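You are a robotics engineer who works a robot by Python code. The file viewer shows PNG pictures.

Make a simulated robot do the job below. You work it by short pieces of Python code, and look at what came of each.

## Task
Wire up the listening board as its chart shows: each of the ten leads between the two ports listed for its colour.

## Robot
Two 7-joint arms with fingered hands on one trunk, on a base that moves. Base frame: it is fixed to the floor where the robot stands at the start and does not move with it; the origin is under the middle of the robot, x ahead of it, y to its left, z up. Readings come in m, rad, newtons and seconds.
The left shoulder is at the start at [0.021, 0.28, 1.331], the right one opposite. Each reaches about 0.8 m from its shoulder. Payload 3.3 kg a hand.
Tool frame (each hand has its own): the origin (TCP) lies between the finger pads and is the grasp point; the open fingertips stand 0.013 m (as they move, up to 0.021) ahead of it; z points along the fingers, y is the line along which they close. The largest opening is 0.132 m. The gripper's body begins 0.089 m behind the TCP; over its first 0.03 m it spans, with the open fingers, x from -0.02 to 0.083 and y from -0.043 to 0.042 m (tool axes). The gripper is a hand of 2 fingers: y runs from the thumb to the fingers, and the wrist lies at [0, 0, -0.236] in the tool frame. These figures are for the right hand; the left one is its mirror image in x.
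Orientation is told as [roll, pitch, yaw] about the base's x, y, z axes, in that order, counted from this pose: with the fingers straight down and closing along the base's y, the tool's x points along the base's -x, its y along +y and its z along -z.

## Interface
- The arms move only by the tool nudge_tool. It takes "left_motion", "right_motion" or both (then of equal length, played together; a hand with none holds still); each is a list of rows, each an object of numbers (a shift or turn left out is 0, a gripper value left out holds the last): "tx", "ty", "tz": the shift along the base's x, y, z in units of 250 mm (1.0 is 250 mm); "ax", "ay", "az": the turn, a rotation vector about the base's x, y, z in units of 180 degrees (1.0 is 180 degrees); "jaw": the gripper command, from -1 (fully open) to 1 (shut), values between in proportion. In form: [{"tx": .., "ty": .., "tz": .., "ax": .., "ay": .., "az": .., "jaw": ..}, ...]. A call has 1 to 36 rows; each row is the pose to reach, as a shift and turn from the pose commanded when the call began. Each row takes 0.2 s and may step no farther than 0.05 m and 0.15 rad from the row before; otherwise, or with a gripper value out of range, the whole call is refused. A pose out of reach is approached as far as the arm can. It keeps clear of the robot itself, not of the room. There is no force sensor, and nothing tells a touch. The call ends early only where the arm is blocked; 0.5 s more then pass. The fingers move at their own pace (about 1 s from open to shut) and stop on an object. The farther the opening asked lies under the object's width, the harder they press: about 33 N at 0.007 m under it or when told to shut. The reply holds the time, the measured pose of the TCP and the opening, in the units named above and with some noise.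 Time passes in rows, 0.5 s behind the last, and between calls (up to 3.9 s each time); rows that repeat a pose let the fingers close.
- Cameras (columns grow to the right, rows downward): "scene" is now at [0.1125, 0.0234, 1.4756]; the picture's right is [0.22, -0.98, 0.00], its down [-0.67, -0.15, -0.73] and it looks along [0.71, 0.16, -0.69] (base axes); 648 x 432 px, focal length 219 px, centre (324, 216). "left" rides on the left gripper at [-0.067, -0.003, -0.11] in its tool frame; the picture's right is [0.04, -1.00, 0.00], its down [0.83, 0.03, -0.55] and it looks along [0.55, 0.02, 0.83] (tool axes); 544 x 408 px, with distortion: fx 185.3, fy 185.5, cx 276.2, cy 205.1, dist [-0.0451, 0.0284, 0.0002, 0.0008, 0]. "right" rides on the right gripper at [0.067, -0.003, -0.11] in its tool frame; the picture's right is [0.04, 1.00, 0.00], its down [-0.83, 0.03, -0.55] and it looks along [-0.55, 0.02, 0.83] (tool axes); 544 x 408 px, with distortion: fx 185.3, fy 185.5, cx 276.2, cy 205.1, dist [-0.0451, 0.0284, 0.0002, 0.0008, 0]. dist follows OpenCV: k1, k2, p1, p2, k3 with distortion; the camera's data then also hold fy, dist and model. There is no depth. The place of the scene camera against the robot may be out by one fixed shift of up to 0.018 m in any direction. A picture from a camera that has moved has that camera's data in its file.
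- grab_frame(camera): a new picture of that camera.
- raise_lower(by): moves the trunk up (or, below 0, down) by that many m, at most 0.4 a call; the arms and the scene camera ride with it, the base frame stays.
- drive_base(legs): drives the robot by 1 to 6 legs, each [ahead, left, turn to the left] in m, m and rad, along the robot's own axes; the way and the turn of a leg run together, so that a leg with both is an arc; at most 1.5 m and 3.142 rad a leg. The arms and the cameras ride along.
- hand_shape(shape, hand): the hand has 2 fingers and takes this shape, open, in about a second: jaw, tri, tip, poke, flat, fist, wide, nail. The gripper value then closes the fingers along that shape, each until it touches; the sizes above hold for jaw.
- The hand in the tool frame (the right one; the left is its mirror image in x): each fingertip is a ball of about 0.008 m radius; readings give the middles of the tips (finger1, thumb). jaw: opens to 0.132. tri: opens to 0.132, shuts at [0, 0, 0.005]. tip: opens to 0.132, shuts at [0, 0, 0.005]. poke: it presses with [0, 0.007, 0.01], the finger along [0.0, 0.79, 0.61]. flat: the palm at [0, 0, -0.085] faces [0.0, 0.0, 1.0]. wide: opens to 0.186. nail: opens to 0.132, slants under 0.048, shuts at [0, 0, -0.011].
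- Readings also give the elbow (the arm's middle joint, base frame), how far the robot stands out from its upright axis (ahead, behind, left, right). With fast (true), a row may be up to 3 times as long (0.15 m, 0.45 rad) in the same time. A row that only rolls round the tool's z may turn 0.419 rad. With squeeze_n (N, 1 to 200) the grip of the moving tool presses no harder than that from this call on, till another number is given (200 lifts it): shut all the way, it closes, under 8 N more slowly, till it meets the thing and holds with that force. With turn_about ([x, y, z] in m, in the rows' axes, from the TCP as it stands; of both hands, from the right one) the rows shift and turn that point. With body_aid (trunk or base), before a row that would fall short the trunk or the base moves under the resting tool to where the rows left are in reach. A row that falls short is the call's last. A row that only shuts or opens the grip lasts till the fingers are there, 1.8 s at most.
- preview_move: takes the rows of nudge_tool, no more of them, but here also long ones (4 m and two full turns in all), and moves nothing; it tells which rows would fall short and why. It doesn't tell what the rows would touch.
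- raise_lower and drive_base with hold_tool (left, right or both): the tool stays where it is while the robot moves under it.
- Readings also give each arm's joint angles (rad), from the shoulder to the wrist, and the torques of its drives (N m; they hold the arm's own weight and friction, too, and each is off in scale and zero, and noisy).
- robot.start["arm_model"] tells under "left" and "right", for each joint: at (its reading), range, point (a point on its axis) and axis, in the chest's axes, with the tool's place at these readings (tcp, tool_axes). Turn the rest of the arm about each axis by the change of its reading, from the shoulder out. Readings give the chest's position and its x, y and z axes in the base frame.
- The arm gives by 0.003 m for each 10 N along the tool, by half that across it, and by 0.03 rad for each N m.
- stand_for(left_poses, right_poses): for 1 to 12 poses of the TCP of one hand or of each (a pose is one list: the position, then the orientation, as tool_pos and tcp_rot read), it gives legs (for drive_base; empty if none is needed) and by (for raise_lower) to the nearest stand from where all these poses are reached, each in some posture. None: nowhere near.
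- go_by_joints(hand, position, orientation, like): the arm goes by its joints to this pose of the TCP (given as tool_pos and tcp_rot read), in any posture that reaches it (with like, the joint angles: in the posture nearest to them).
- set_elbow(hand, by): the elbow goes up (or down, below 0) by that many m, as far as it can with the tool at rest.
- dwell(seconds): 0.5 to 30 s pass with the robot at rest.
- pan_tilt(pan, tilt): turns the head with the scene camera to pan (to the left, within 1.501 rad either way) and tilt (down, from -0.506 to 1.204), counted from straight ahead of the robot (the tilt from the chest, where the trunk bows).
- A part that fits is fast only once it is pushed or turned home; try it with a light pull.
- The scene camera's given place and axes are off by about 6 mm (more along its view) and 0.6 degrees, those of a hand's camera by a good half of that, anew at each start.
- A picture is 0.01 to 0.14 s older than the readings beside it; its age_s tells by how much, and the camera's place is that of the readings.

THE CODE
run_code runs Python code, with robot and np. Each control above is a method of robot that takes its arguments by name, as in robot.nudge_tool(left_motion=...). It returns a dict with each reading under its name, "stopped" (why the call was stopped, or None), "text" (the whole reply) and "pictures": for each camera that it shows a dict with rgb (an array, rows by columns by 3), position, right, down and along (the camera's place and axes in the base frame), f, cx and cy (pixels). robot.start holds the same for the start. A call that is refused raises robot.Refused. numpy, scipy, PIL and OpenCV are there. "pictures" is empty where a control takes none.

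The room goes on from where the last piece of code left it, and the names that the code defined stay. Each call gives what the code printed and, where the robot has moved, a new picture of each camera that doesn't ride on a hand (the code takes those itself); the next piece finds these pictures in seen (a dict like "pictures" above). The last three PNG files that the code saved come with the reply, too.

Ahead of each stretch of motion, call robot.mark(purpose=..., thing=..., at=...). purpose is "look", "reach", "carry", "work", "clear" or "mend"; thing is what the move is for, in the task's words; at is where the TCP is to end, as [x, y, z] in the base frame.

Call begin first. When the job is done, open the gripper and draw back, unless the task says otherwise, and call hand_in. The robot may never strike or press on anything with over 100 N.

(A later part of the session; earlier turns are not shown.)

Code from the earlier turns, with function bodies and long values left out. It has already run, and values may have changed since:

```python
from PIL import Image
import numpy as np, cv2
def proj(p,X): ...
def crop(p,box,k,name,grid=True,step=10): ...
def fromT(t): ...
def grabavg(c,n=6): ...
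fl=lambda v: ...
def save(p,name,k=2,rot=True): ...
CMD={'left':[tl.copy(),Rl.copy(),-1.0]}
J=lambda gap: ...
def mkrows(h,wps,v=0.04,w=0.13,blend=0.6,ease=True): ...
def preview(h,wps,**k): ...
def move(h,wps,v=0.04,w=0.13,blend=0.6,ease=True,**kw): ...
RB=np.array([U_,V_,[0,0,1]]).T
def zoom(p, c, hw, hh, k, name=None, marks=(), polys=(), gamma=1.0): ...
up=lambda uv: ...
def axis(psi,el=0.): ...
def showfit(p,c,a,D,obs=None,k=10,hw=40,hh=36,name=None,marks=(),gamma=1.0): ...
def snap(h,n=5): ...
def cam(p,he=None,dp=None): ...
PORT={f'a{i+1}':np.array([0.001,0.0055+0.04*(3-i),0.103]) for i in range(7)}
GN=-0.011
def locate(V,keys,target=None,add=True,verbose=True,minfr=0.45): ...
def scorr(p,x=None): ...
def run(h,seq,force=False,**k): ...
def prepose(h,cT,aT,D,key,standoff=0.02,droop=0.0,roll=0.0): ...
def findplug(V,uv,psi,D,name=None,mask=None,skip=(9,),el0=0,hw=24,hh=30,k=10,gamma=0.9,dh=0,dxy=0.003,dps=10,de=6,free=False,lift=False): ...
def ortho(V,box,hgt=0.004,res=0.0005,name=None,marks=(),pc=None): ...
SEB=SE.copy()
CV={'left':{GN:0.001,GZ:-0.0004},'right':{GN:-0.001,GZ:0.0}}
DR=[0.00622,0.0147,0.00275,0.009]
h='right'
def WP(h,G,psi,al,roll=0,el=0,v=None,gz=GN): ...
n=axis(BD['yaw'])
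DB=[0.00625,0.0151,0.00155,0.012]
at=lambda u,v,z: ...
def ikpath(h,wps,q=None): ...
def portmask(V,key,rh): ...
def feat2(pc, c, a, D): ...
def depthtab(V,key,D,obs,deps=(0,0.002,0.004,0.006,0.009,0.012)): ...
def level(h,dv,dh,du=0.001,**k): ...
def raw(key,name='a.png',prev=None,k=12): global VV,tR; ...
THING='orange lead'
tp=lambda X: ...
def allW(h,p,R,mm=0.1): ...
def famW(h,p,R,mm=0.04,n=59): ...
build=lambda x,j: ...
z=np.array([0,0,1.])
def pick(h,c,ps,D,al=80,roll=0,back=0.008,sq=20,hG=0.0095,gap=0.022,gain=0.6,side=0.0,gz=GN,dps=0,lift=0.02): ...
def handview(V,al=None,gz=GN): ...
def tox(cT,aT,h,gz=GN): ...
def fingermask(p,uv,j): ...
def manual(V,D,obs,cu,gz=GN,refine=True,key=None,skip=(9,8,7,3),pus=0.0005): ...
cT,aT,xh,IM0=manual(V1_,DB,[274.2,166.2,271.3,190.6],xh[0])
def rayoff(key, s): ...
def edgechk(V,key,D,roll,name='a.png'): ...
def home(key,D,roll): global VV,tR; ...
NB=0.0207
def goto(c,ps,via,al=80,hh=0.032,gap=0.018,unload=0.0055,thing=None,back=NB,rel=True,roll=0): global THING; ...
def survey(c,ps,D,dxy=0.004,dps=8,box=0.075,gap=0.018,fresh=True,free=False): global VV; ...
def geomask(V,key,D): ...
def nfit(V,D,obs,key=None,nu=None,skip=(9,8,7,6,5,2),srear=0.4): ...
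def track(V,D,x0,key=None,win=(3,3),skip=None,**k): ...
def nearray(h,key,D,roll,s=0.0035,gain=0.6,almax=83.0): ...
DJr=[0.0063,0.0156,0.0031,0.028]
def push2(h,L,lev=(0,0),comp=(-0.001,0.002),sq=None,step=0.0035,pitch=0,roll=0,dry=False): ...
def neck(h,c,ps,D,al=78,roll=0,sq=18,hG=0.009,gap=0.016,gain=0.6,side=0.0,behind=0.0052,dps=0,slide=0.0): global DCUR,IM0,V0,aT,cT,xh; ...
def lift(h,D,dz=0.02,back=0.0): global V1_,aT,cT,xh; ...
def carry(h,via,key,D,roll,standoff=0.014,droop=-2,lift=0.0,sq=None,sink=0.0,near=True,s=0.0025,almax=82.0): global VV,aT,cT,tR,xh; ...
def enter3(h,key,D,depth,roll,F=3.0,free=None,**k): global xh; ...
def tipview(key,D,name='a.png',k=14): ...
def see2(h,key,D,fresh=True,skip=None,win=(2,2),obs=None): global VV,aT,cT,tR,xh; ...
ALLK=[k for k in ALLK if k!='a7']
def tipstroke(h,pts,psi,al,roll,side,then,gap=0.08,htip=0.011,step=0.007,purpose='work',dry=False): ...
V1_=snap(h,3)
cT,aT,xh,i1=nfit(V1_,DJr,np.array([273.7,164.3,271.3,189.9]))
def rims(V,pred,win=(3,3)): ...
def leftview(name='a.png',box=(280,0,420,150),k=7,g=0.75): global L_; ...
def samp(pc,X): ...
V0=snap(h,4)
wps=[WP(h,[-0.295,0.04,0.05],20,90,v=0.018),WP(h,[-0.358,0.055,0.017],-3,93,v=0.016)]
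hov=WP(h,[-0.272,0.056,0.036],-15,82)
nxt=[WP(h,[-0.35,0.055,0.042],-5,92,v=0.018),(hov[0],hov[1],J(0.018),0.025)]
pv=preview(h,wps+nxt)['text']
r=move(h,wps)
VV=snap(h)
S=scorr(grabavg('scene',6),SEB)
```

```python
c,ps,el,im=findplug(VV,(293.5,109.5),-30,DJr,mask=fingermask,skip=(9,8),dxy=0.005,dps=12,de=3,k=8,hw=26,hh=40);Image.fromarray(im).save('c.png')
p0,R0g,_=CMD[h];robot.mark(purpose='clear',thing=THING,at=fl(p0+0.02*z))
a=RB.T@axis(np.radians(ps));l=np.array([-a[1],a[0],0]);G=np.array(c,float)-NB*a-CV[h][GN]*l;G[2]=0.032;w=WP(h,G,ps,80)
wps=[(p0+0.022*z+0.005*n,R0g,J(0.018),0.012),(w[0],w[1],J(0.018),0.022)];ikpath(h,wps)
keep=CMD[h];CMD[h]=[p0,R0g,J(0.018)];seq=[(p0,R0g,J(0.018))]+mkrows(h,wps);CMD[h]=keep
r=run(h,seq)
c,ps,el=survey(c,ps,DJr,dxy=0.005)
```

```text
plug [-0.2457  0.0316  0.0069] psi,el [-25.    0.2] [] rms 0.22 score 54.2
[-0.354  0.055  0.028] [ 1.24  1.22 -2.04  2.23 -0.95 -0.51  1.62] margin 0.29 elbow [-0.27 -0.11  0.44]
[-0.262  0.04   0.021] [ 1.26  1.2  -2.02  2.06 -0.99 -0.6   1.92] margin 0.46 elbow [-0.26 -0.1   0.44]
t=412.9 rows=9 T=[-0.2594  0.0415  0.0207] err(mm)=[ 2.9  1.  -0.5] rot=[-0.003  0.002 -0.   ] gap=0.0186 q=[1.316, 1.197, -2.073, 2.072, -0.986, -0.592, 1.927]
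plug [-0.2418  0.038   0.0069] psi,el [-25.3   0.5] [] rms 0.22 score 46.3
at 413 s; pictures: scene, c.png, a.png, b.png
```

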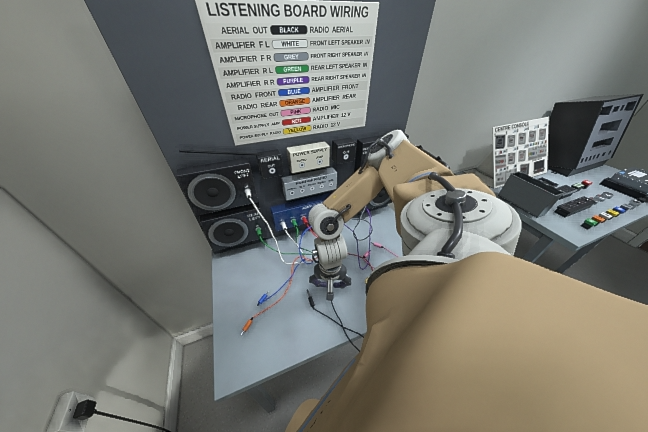

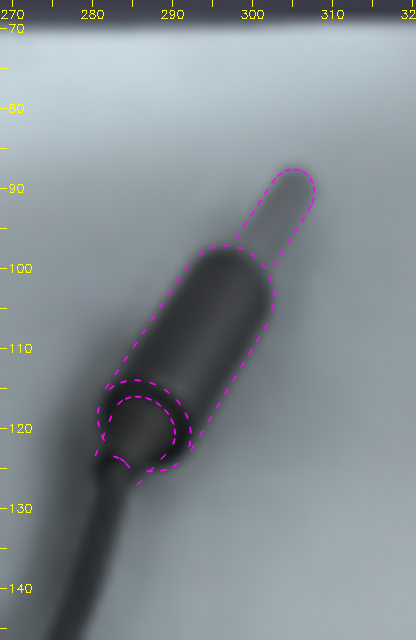

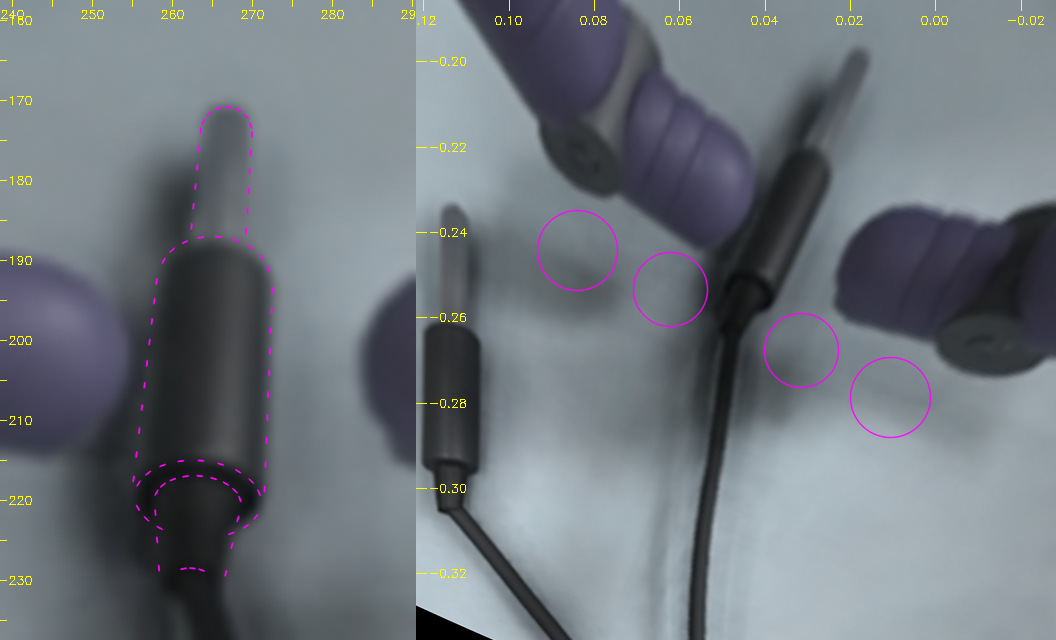

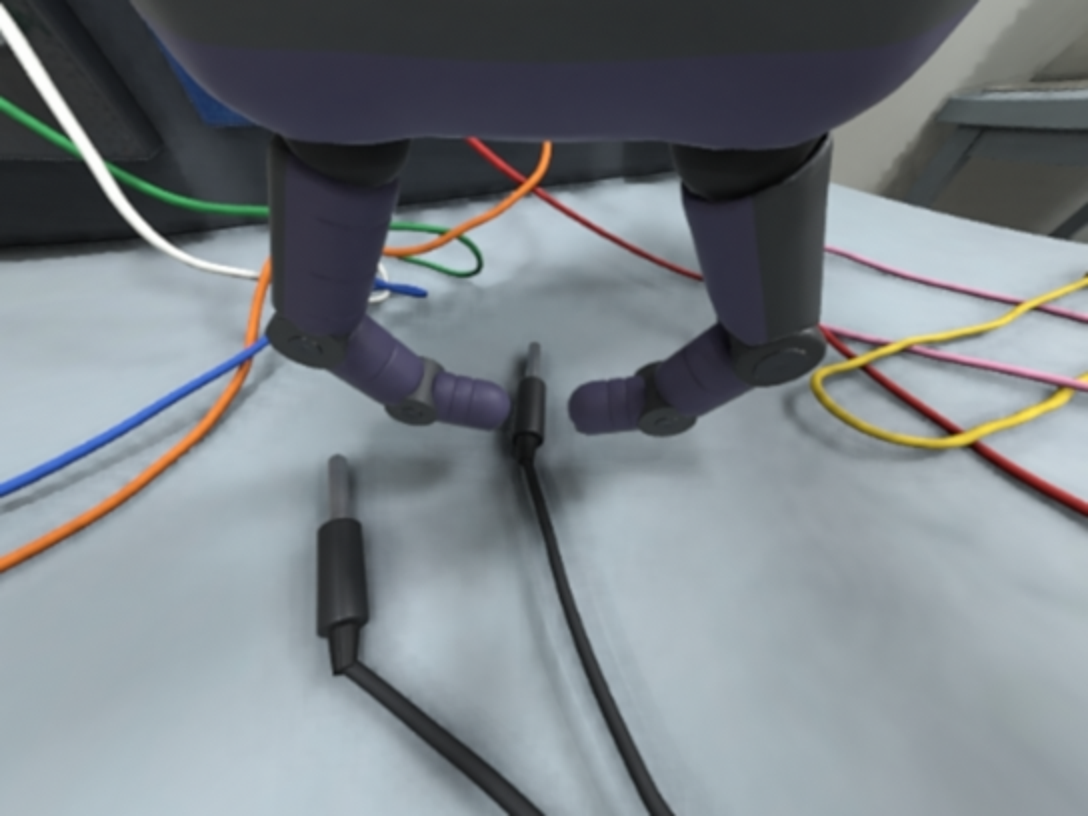

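```python
r=neck(h,c,ps,DJr,al=80)
Image.fromarray(np.hstack([IM0[:576],zoom(V0,(271,195),34,32,9,gamma=0.5)])).save('a.png')
for roll in(0,10,20):
    via=[WP(h,[-0.235,0.045,0.09],-18,82,roll*0.4),WP(h,[-0.15,0.065,0.2],-5,80,roll)]
    pw,Rw=prepose(h,cT,aT,DJr,'r1',0.014,droop=-2,roll=np.radians(roll))
    print('roll',roll,np.degrees(np.arcsin(-Rw[2,2])));ikpath(h,via+[(pw,Rw),(pw+0.05*n,Rw)]);print(preview(h,via+[(pw,Rw,None),(pw+0.05*n,Rw,None)])['text'][:200])
```

```text
t=414.8 rows=6 T=[-0.2596  0.0486 -0.0017] err(mm)=[0.4 2.2 0.1] rot=[-0.001  0.002  0.005] gap=0.0031 q=[1.251, 1.138, -2.075, 1.991, -0.913, -0.6, 1.897]
[9.33, 3.76, 2.94, 1.72, 0.03, 0.0, -0.14]
neck v,h [-0.95 -5.3 ] yaw,el [0.42 1.82] rms 0.11 rims [271.9 164.7 271.2 192.4] seen [272.3 164.9 271.3 191.9]
roll 0 79.82212387287392
[-0.234  0.045  0.079] [ 1.62  1.29 -2.13  2.12 -1.13 -0.4   1.79] margin 0.34 elbow [-0.27 -0.12  0.48]
[-0.148  0.065  0.189] [ 2.1   1.25 -2.21  1.94 -1.35 -0.08  1.44] margin 0.12 elbow [-0.27 -0.11  0.53]
[-0.08   0.076  0.221] [ 2.13  1.11 -2.25  1.57 -1.31  0.07  1.12] margin 0.16 elbow [-0.26 -0.08  0.55]
[-0.03   0.077  0.221] [ 2.04  0.98 -2.25  1.23 -1.25  0.19  0.93] margin 0.22 elbow [-0.25 -0.04  0.55]
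every row is in reach
right fingertips at the last pose, as now bent (base frame): [[0.919, 0.224, 0.971], [0.914, 0.206, 0.972]]
roll 10 75.8208254237408
[-0.233  0.045  0.079] [ 1.53  1.39 -2.04  2.15 -1.07 -0.44  1.7 ] margin 0.37 elbow [-0.28 -0.14  0.47]
[-0.148  0.067  0.189] [ 2.02  1.46 -2.05  1.98 -1.29 -0.1   1.31] margin 0.18 elbow [-0.29 -0.16  0.5 ]
[-0.08   0.077  0.221] [ 2.13  1.28 -2.16  1.61 -1.25  0.09  1.03] margin 0.22 elbow [-0.27 -0.12  0.53]
[-0.03   0.078  0.221] [ 2.04  1.13 -2.18  1.28 -1.18  0.22  0.88] margin 0.29 elbow [-0.26 -0.08  0.54]
every row is in reach
right fingertips at the last pose, as now bent (base frame): [[0.919, 0.223, 0.972], [0.914, 0.205, 0.97]]
roll 20 67.72061245419795
[-0.233  0.046  0.079] [ 1.41  1.47 -1.93  2.17 -0.98 -0.46  1.61] margin 0.34 elbow [-0.3  -0.16  0.47]
[-0.148  0.069  0.19 ] [ 1.53  1.62 -1.58  2.   -1.12 -0.05  1.18] margin 0.35 elbow [-0.33 -0.19  0.49]
[-0.08   0.078  0.222] [ 1.8   1.44 -1.74  1.6  -1.23  0.11  0.92] margin 0.24 elbow [-0.29 -0.15  0.5 ]
[-0.03   0.079  0.222] [ 1.95  1.27 -2.02  1.28 -1.13  0.27  0.8 ] margin 0.34 elbow [-0.27 -0.11  0.52]
every row is in reach
right fingertips at the last pose, as now bent (base frame): [[0.918, 0.222, 0.973], [0.914, 0.205, 0.968]]
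at 415 s; pictures: scene, a.png
```

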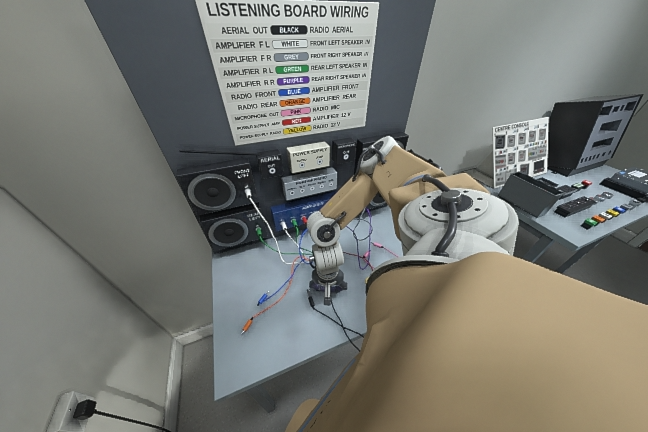

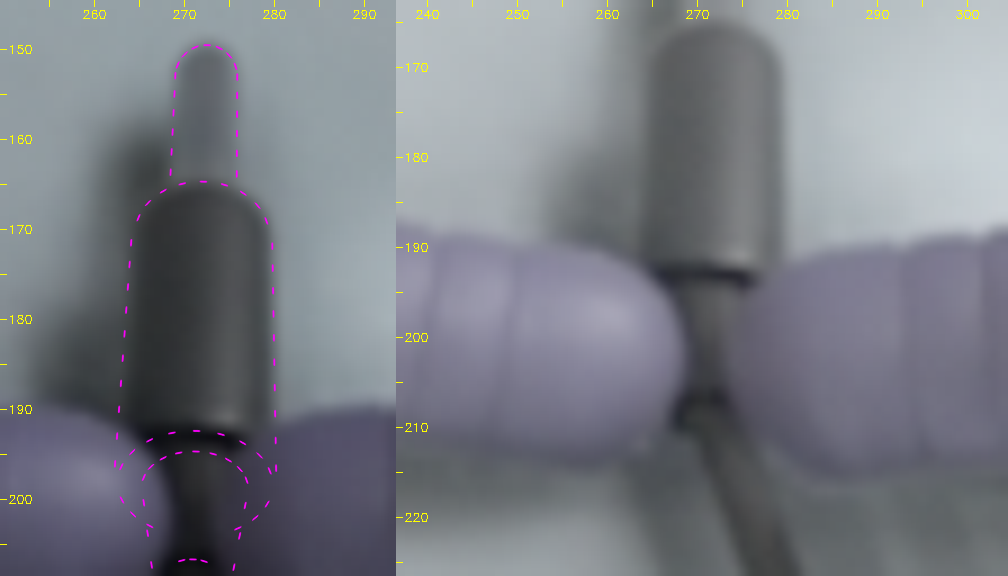

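```python
ROLL=15
via=[WP(h,[-0.24,0.047,0.09],-18,81,7),WP(h,[-0.155,0.065,0.2],-5,80,15)]
carry(h,via,'r1',DJr,ROLL,lift=0.016,near=False)
```

```text
t=418.1 rows=14 T=[-0.0801  0.0757  0.2283] err(mm)=[-0.1 -0.3  0.2] rot=[-0.002  0.001 -0.002] gap=0.0002 q=[1.772, 1.384, -1.662, 1.597, -1.346, 0.051, 0.946]
  r1 fr=0.82 d=[ 0.35 -0.51];  r2 fr=1.00 d=[ 0.37 -0.43];  r5 fr=1.00 d=[ 0.09 -0.23];
neck v,h [-1.36 -4.52] yaw,el [ 0.54 -0.03] rms 0.13 rims [272.4 164.8 271.8 191.4] seen [272.  165.  271.2 191.3]
tip-port mm (u,v,h) [-13.46  -3.07   7.42] yaw,el [0.01 0.17] tilt 72.1
actual-cmd [ 0.51 -0.65  0.36]
at 418 s; pictures: scene, c.png, b.png
```

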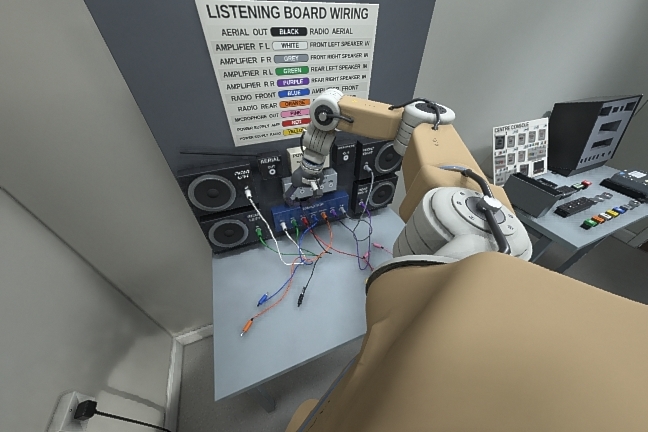

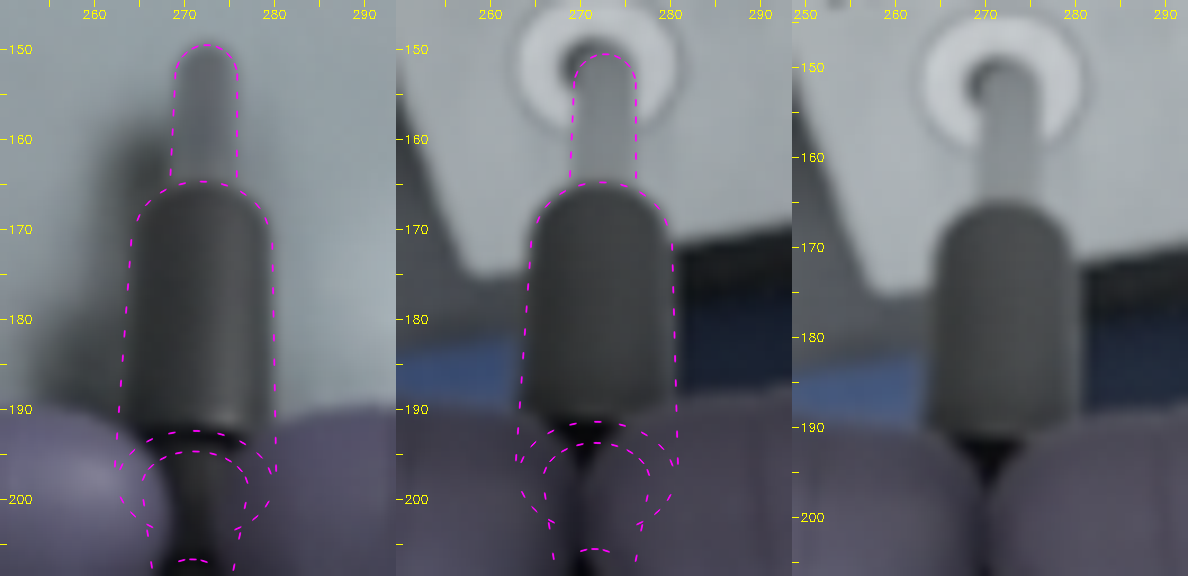

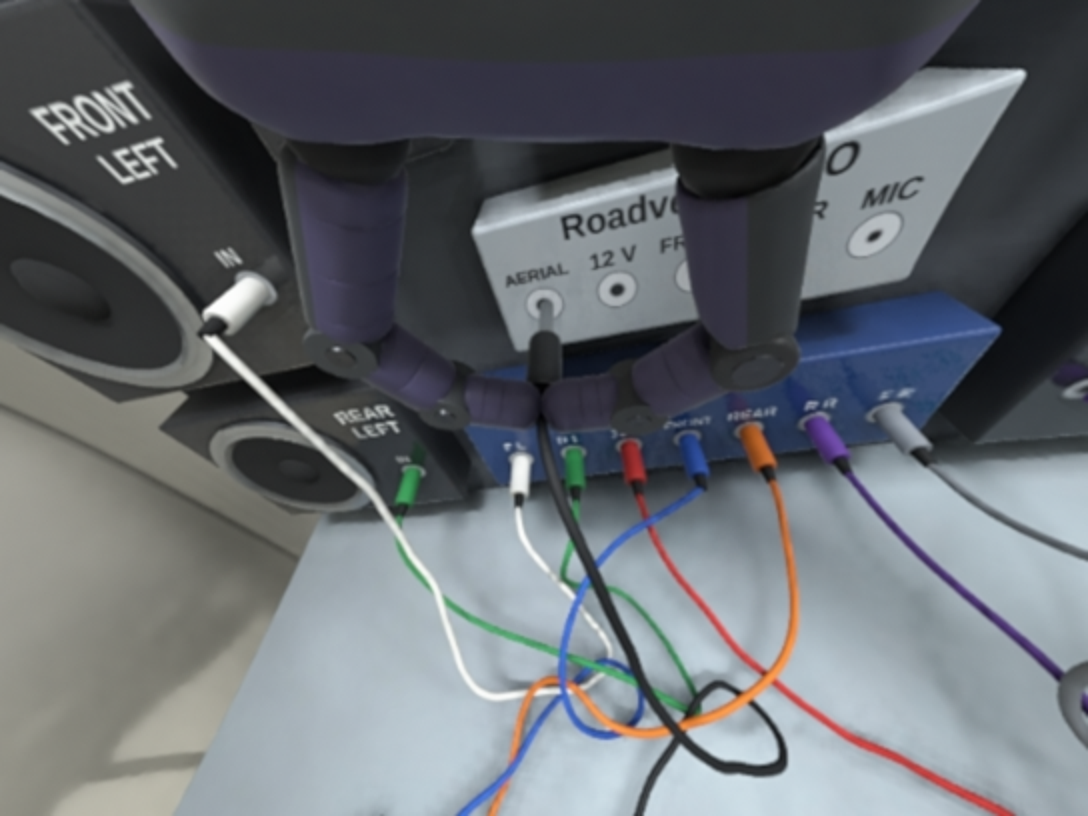

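```python
VFL=VV
nearray(h,'r1',DJr,ROLL,s=0.0025,almax=82)
```

```text
t=419.1 rows=2 T=[-0.069   0.0766  0.2234] err(mm)=[-0.2 -1.4 -0.9] rot=[-0.004 -0.001 -0.001] gap=0.0002 q=[1.752, 1.354, -1.67, 1.525, -1.321, 0.059, 0.906]
wrist u -0.109
  r1 fr=0.82 d=[ 0.93 -0.83];  r2 fr=1.00 d=[ 0.7 -0.8];  r5 fr=1.00 d=[ 0.23 -0.65];
neck v,h [-1.18 -4.51] yaw,el [ 0.3  -0.04] rms 0.13 rims [272.3 164.8 271.5 191.3] seen [272.4 164.9 271.8 191.3]
tip-port mm (u,v,h) [-2.   -2.34  2.09] yaw,el [-0.14  0.11] tilt 72.1
actual-cmd [ 0.81 -1.89 -1.18] tip ball px [272.8 154.1] hole px [271.  153.5]
at 419 s; pictures: scene, a.png
```

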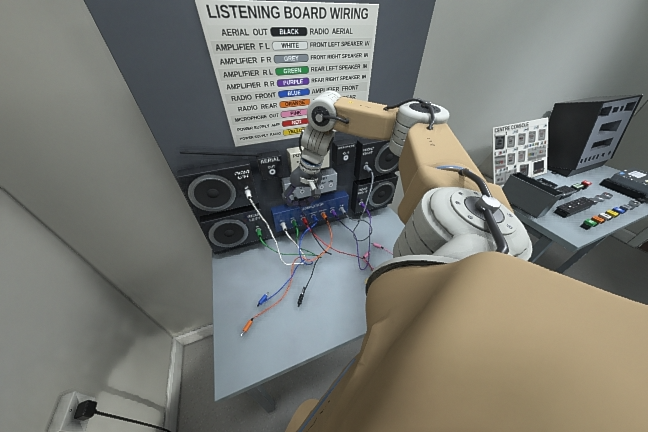

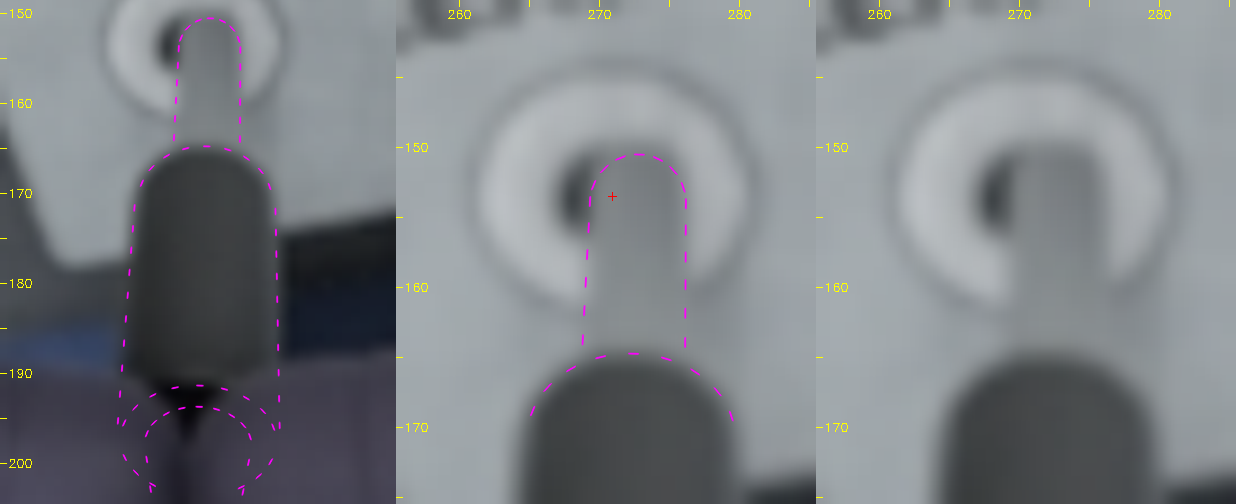

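```python
r=enter3(h,'r1',DJr,0.012,ROLL);see2(h,'r1',DJr,win=(3,3))
```

```text
t=420.8 rows=7 T=[-0.0562  0.0795  0.2218] err(mm)=[-1.4 -0.7 -1.1] rot=[-0.002  0.002  0.   ] gap=0.0002 q=[1.744, 1.309, -1.674, 1.428, -1.316, 0.08, 0.857]
[12.86, -2.15, 6.07, -0.3, 1.0, -0.56, -0.14]
  r1 fr=0.85 d=[-0.18 -0.38];  r2 fr=1.00 d=[-0.2  -0.38];  r4 fr=0.70 d=[-0.32 -0.49];  r5 fr=1.00 d=[-0.57 -0.49];
neck v,h [-0.87 -4.73] yaw,el [-0.41 -1.59] rms 0.1 rims [272.4 165.8 271.1 191.4] seen [272.2 166.  271.5 191.4]
tip-port mm (u,v,h) [10.47  0.56 -1.09] yaw,el [-0.44 -1.88] tilt 72.3
actual-cmd [-0.72 -1.18 -0.77] tip ball px [273.1 155.8] hole px [273.3 159.3]
at 421 s; pictures: scene, a.png
```

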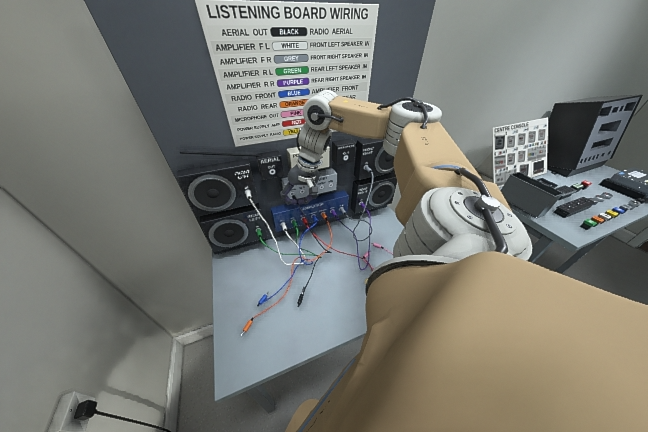

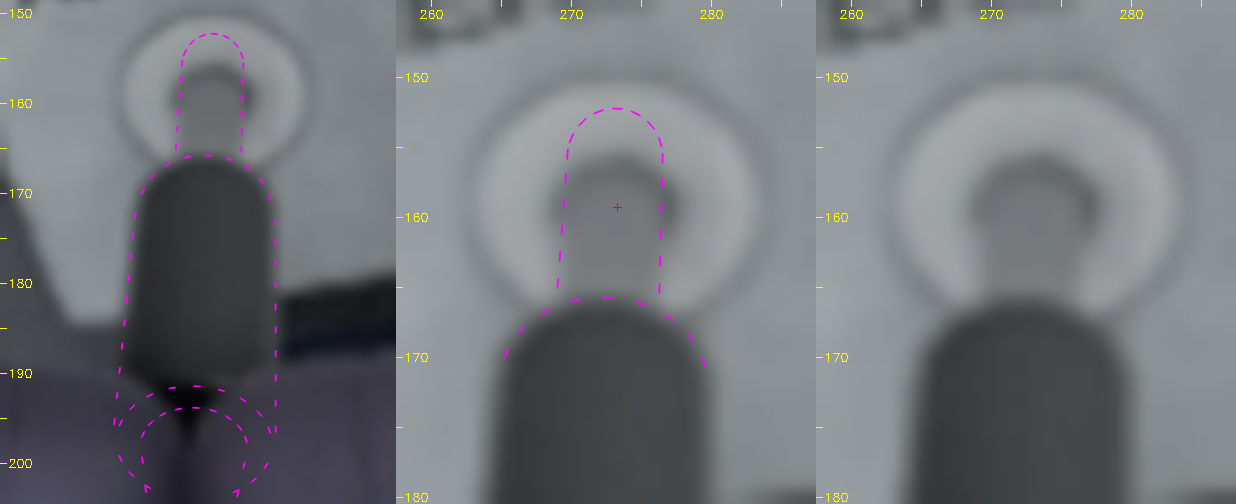

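```python
r=push2(h,0.0235,lev=(0,-0.0005),comp=(-0.0005,0.002),sq=24,pitch=8,roll=ROLL)
if r is not None: home('r1',DJr,ROLL)
```

```text
t=422.4 rows=7 T=[-0.0339  0.0786  0.2214] err(mm)=[-3.5 -1.4 -3.1] rot=[-0.001  0.013  0.002] gap=0.0001 q=[1.709, 1.346, -1.669, 1.503, -1.206, -0.038, 0.892]
[18.08, -0.92, 9.45, -1.89, 2.89, -3.18, -0.13]
  r1 fr=0.60 d=[-0.07  0.29];  r2 fr=1.00 d=[-0.16  0.2 ];  r4 fr=1.00 d=[0.03 0.16];  r5 fr=1.00 d=[0.04 0.25];
actual-cmd [-3.93 -1.28 -3.89]
home pred [271.79 170.41 271.2  193.33] seen [169.9 192.2] gap mm by front, rear rim [-0.8 -1.2]
at 422 s; pictures: scene, a.png
```

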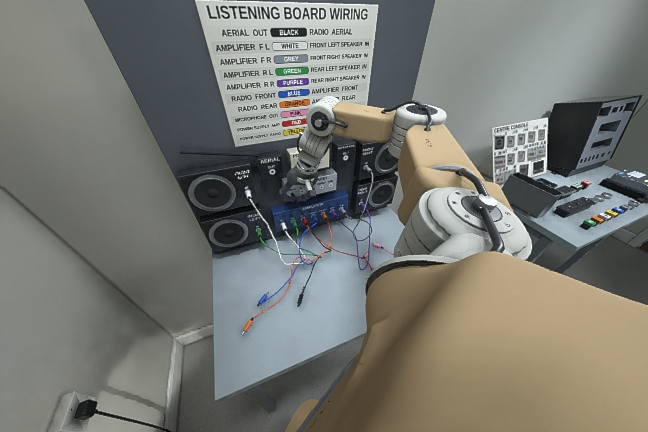

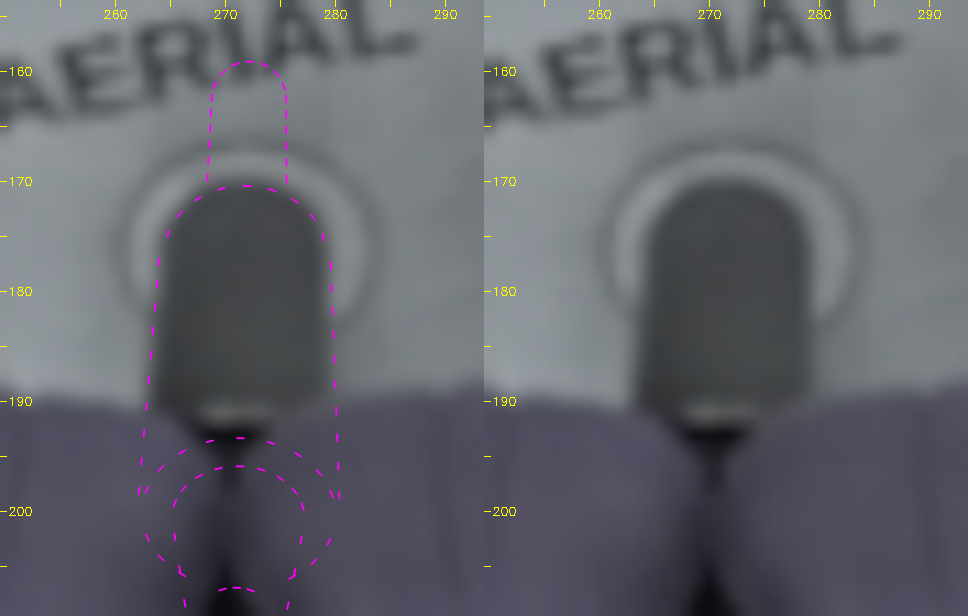

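```python
ALLK.remove('r1')
st=[(CMD[h][0]-0.035*CMD[h][1][:,2]-0.03*n,None,None)]
for cy,py in[((-0.277,-0.344,0.007),-88),((-0.315,-0.345,0.007),-86)]:
  a=RB.T@axis(np.radians(py));G=np.array(cy)-NB*a;G[2]=0.032
  for via in([WP(h,[-0.18,0.02,0.23],-5,82,20),WP(h,[-0.26,-0.16,0.13],-45,82,10)],):
    w=WP(h,G,py,80);wg=WP(h,[G[0],G[1],0.009],py,80);ikpath(h,via+[w,wg]);print(preview(h,st+via+[w,wg])['text'][:300])
save(VV,'a.png',2)
```

```text
[-0.178  0.024  0.22 ] [ 1.4   1.8  -1.37  2.08 -1.19  0.08  1.13] margin 0.28 elbow [-0.37 -0.22  0.51]
[-0.258 -0.16   0.119] [ 1.37  2.18 -1.89  2.11 -0.87 -0.24  1.34] margin 0.39 elbow [-0.47 -0.26  0.52]
[-0.278 -0.325  0.021] [ 0.91  1.76 -2.22  1.42 -0.34  0.11  2.04] margin 0.34 elbow [-0.37 -0.22  0.5 ]
[-0.278 -0.325 -0.002] [ 0.65  1.64 -2.14  1.35 -0.17  0.13  2.16] margin 0.43 elbow [-0.34 -0.21  0.48]
every row is in reach
right fingertips at the last pose, as now bent (base frame): [[0.584, -0.109, 0.748], [0.568, -0.105, 0.749]]
[-0.178  0.024  0.22 ] [ 1.4   1.8  -1.37  2.08 -1.19  0.08  1.13] margin 0.28 elbow [-0.37 -0.22  0.51]
[-0.258 -0.16   0.119] [ 1.37  2.18 -1.89  2.11 -0.87 -0.24  1.34] margin 0.39 elbow [-0.47 -0.26  0.52]
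[-0.316 -0.326  0.021] [ 1.83  2.23 -2.33  1.44 -0.97 -0.25  1.45] margin 0.23 elbow [-0.49 -0.26  0.43]
[-0.316 -0.326 -0.002] [ 2.03  2.3  -2.35  1.34 -1.03 -0.35  1.3 ] margin 0.21 elbow [-0.49 -0.25  0.4 ]
every row is in reach
right fingertips at the last pose, as now bent (base frame): [[0.546, -0.1, 0.748], [0.53, -0.097, 0.749]]
at 422 s; pictures: scene, a.png
```

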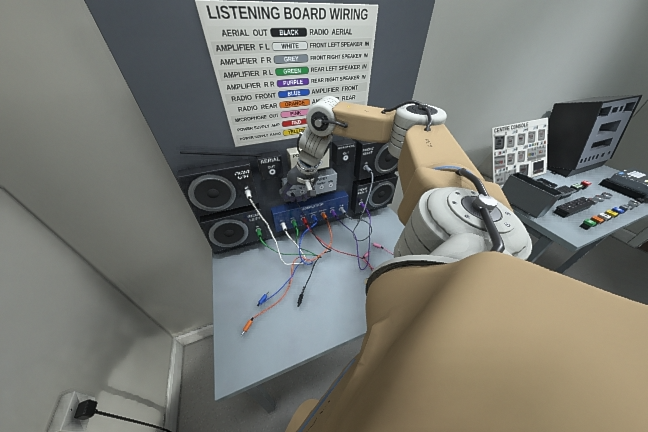

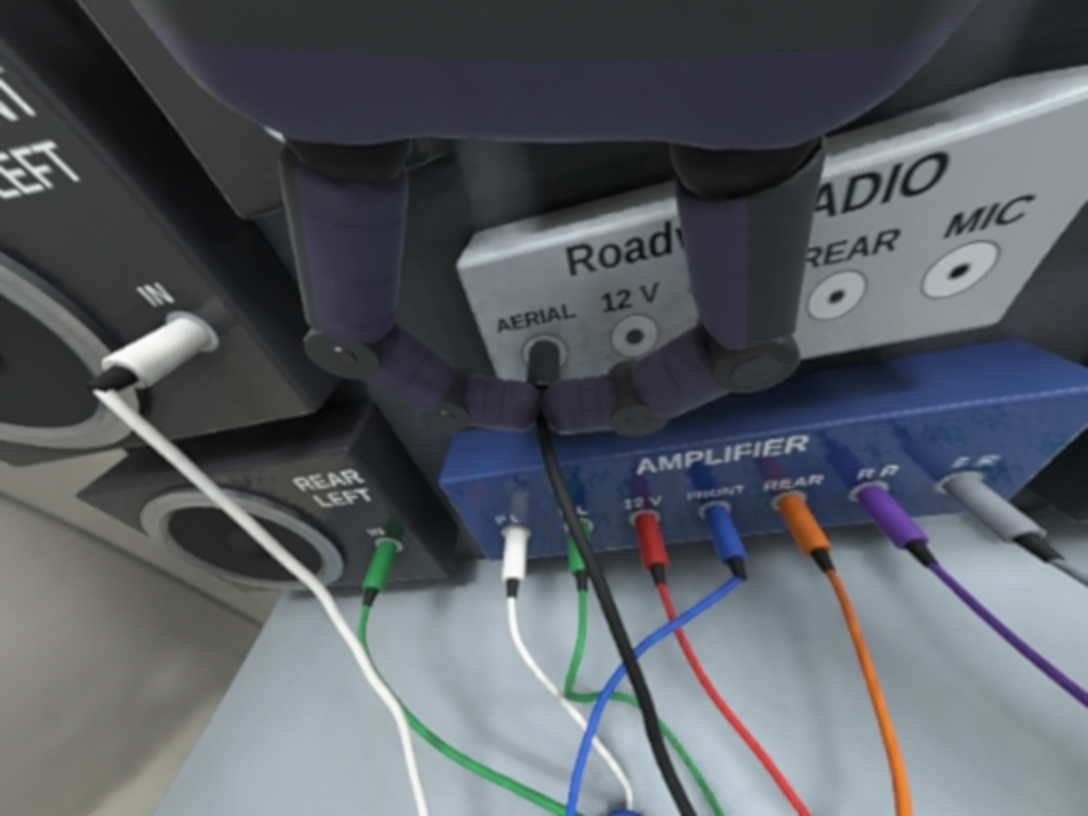

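```python
VV=snap(h,10);locate(VV,ALLK,None,add=False);pc=cam(VV)
ims=[showfit(pc,fromT(PORT['FL'])-DJr[1]*n,n,DJr,k=9,hw=44,hh=28,gamma=0.9)]
Image.fromarray(np.hstack(ims+[zoom(VV,up(proj(pc,fromT(PORT['FL'])-DJr[1]*n+0.008*n)),30,28,9)])).save('a.png')
ims=[showfit(pc,fromT(PORT[k])-D[1]*n,n,D,k=8,hw=18,hh=24,gamma=0.9) for k,D in[('RL',DJr),('a1',DJr),('a2',DJr),('a3',DR),('a4',DB),('a5',DB),('a6',DJr),('a7',DJr)]]
Image.fromarray(np.vstack([np.hstack(ims[:4]),np.hstack(ims[4:])])).save('b.png')
```

```text
r2 fr=1.00 d=[-0.17  0.2 ];  r4 fr=1.00 d=[0.03 0.17];  r5 fr=1.00 d=[0.05 0.24];
at 422 s; pictures: a.png, b.png
```

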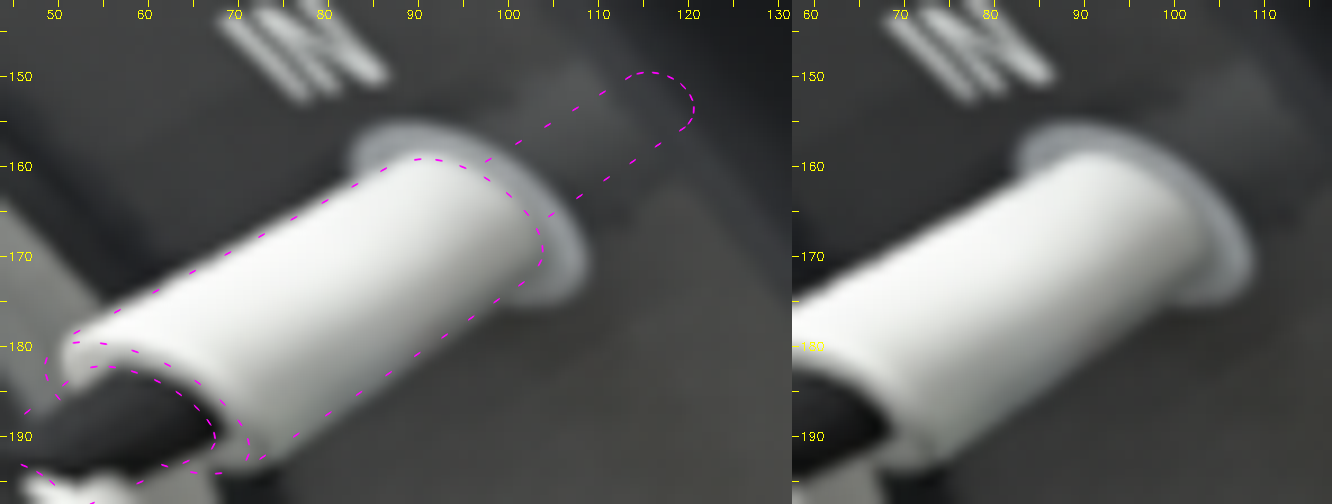

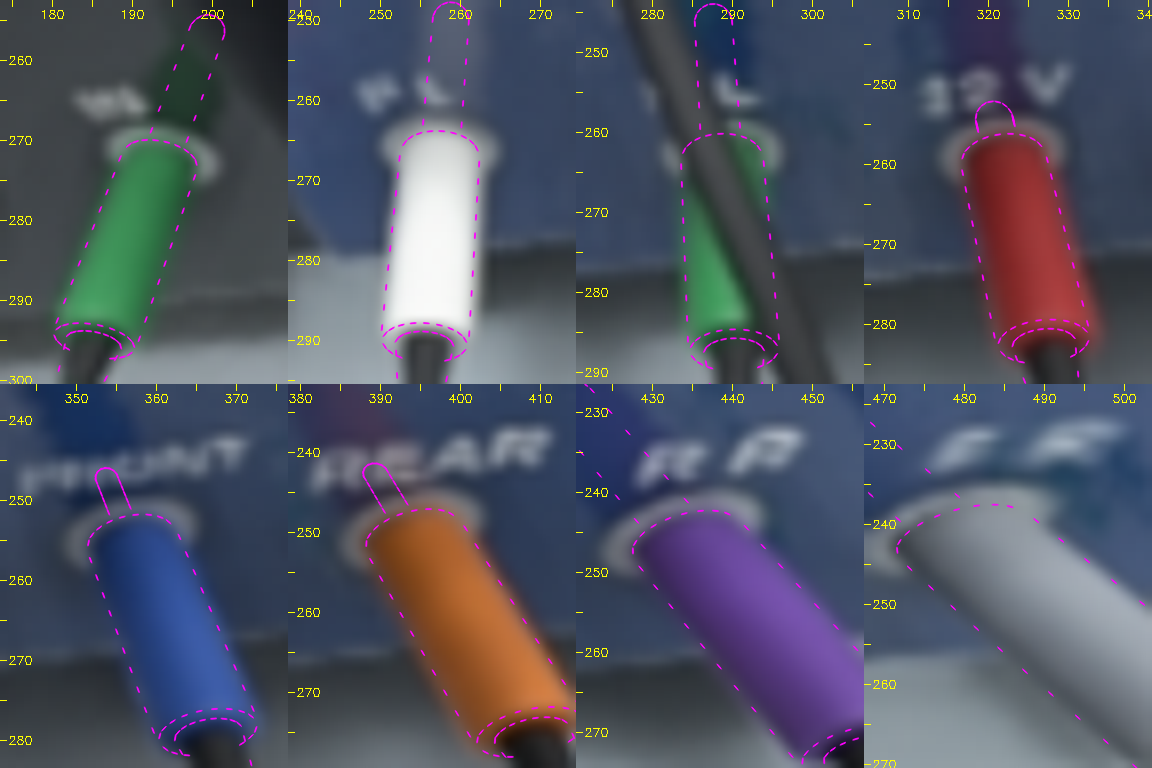

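```python
c=np.array([-0.277,-0.344,0.007]);ps=-88
via=[WP(h,[-0.18,0.02,0.23],-5,82,20),WP(h,[-0.26,-0.16,0.13],-45,82,10)]
r=goto(c,ps,via,al=80,thing='yellow lead',roll=-3)
c,ps,el=survey(c,ps,DR,dxy=0.006)
```

```text
[-0.178  0.024  0.22 ] [ 1.4   1.8  -1.37  2.08 -1.19  0.08  1.13] margin 0.28 elbow [-0.37 -0.22  0.51]
[-0.258 -0.16   0.119] [ 1.37  2.18 -1.89  2.11 -0.87 -0.24  1.34] margin 0.39 elbow [-0.47 -0.26  0.52]
[-0.277 -0.325  0.021] [ 0.94  1.73 -2.21  1.37 -0.43  0.16  2.02] margin 0.35 elbow [-0.36 -0.22  0.49]
every row is in reach
t=428.2 rows=24 T=[-0.2771 -0.3261  0.0217] err(mm)=[ 0.2 -0.9  0.5] rot=[ 0.001  0.001 -0.002] gap=0.0185 q=[1.801, 1.997, -2.429, 1.285, -0.962, -0.082, 1.593]
plug [-0.2689 -0.3377  0.0076] psi,el [-88.4  -3.3] [] rms 0.23 score 42.1
at 428 s; pictures: scene, a.png, b.png
```

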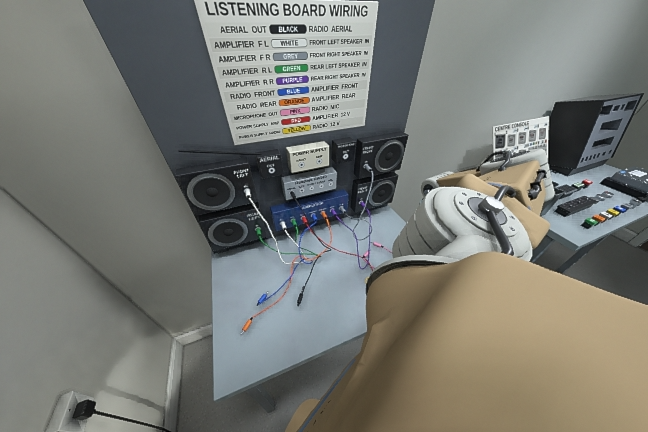

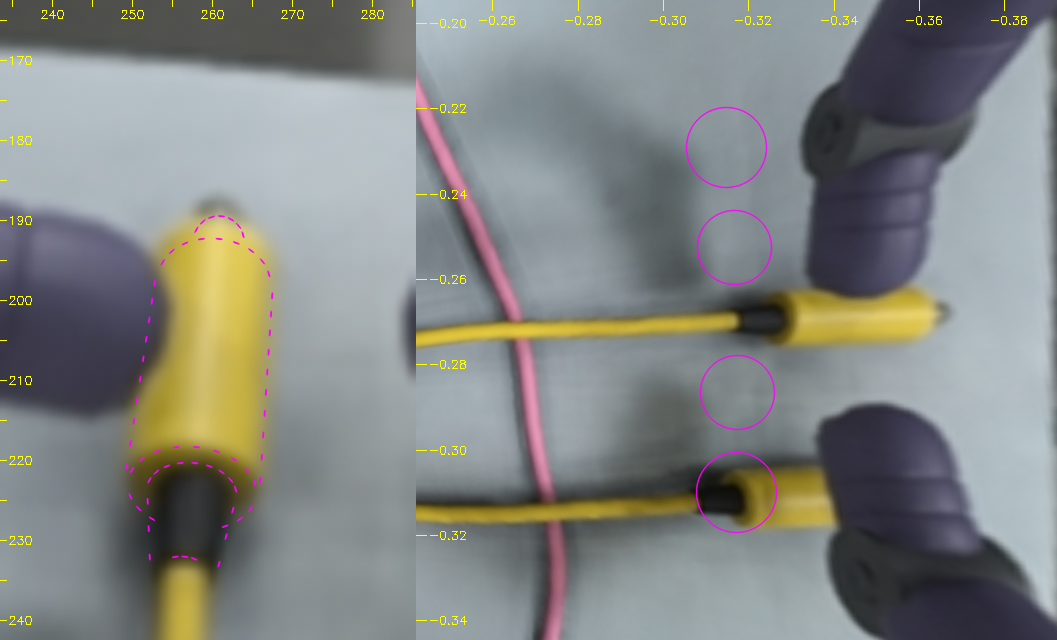

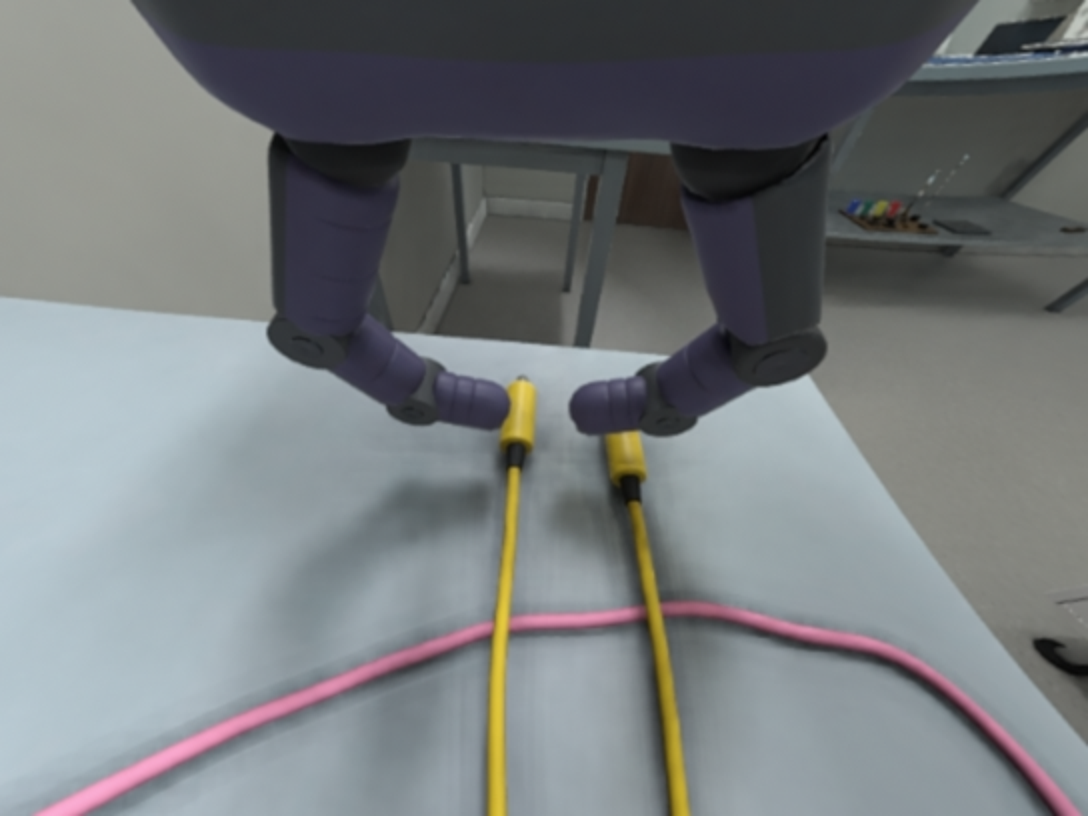

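```python
DY=list(DR)
c1,p1,e1,im1=findplug(VV,(259.5,206),-88.4,DY,mask=fingermask,skip=(9,8),dxy=0.004,dps=4,de=0.5,k=8,hw=22,hh=36,free=True)
c2,p2,e2,im2=findplug(VV,(311.5,223),-87,[.00625,.0156,.00275,.009],mask=fingermask,skip=(9,8),dxy=0.004,dps=5,de=0.5,k=8,hw=22,hh=36)
c3,p3,e3,im3=findplug(VV,(259.5,206),-88.4,[.00625,.0156,.00275,.009],mask=fingermask,skip=(9,8),dxy=0.004,dps=4,de=0.5,k=8,hw=22,hh=36)
Image.fromarray(np.hstack([im1,im3,im2])).save('a.png')
zoom(V1_,(270,122),50,45,10,name='b.png');
```

```text
plug [-0.2688 -0.3397  0.0071] psi,el [-88.1  -1.5] [ 6.17 15.84  3.26  8.47] rms 0.18 score 45.0
plug [-0.3101 -0.3311  0.0072] psi,el [-87.5   1.5] [] rms 0.18 score 28.3
plug [-0.2687 -0.3398  0.007 ] psi,el [-88.   -0.8] [] rms 0.18 score 45.7
at 428 s; pictures: a.png, b.png
```

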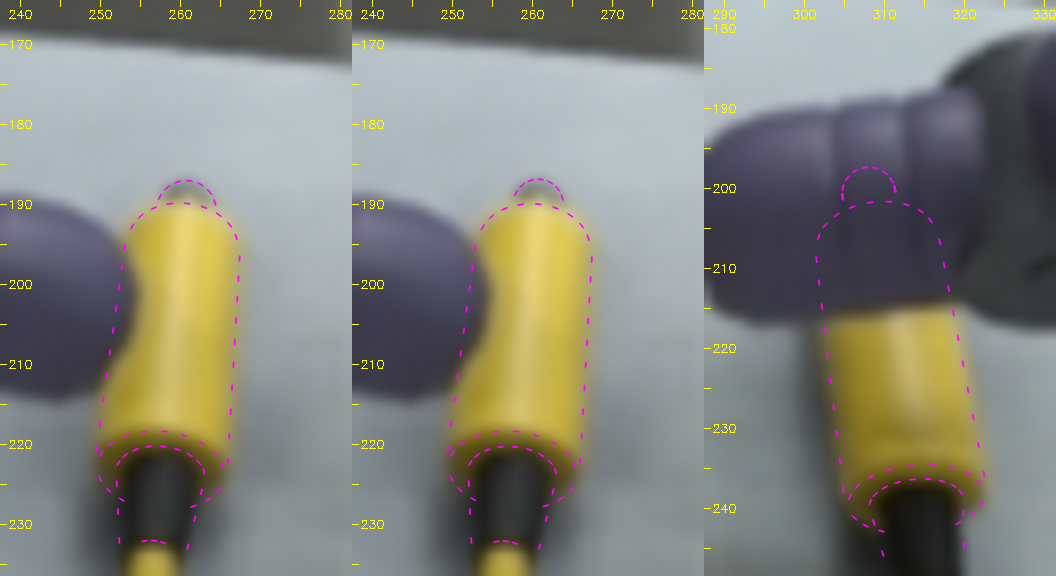

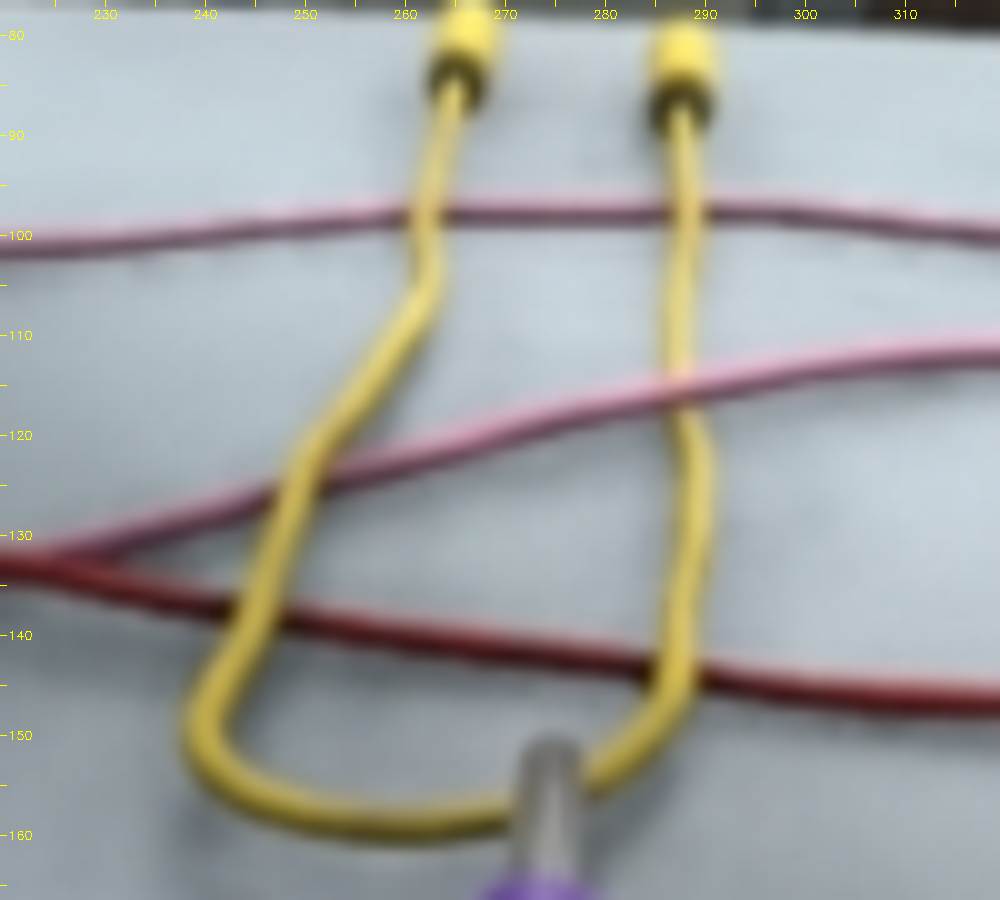

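```python
DY=[.00625,.0155,.00275,.009]
c=np.array([-0.2687,-0.3398,0.007]);ps=-88.0
r=neck(h,c,ps,DY,al=80,roll=-6,slide=0.024,hG=0.0095)
Image.fromarray(np.hstack([IM0[:576],zoom(V0,(290,195),50,32,9,gamma=0.8)])).save('a.png')
```

```text
t=431.7 rows=10 T=[-0.2709 -0.3209 -0.0009] err(mm)=[-1.3 -0.5  0.4] rot=[ 0.001  0.002 -0.001] gap=0.0024 q=[2.285, 2.075, -2.538, 1.033, -1.187, -0.3, 1.335]
[-2.38, -12.07, 3.61, 0.85, -0.04, -0.05, -0.11]
neck v,h [-0.81 -4.07] yaw,el [ 1.36 -0.92] rms 0.12 rims [271.1 164.9 271.  190.8] seen [272.3 164.4 271.3 190.8]
at 432 s; pictures: scene, a.png
```

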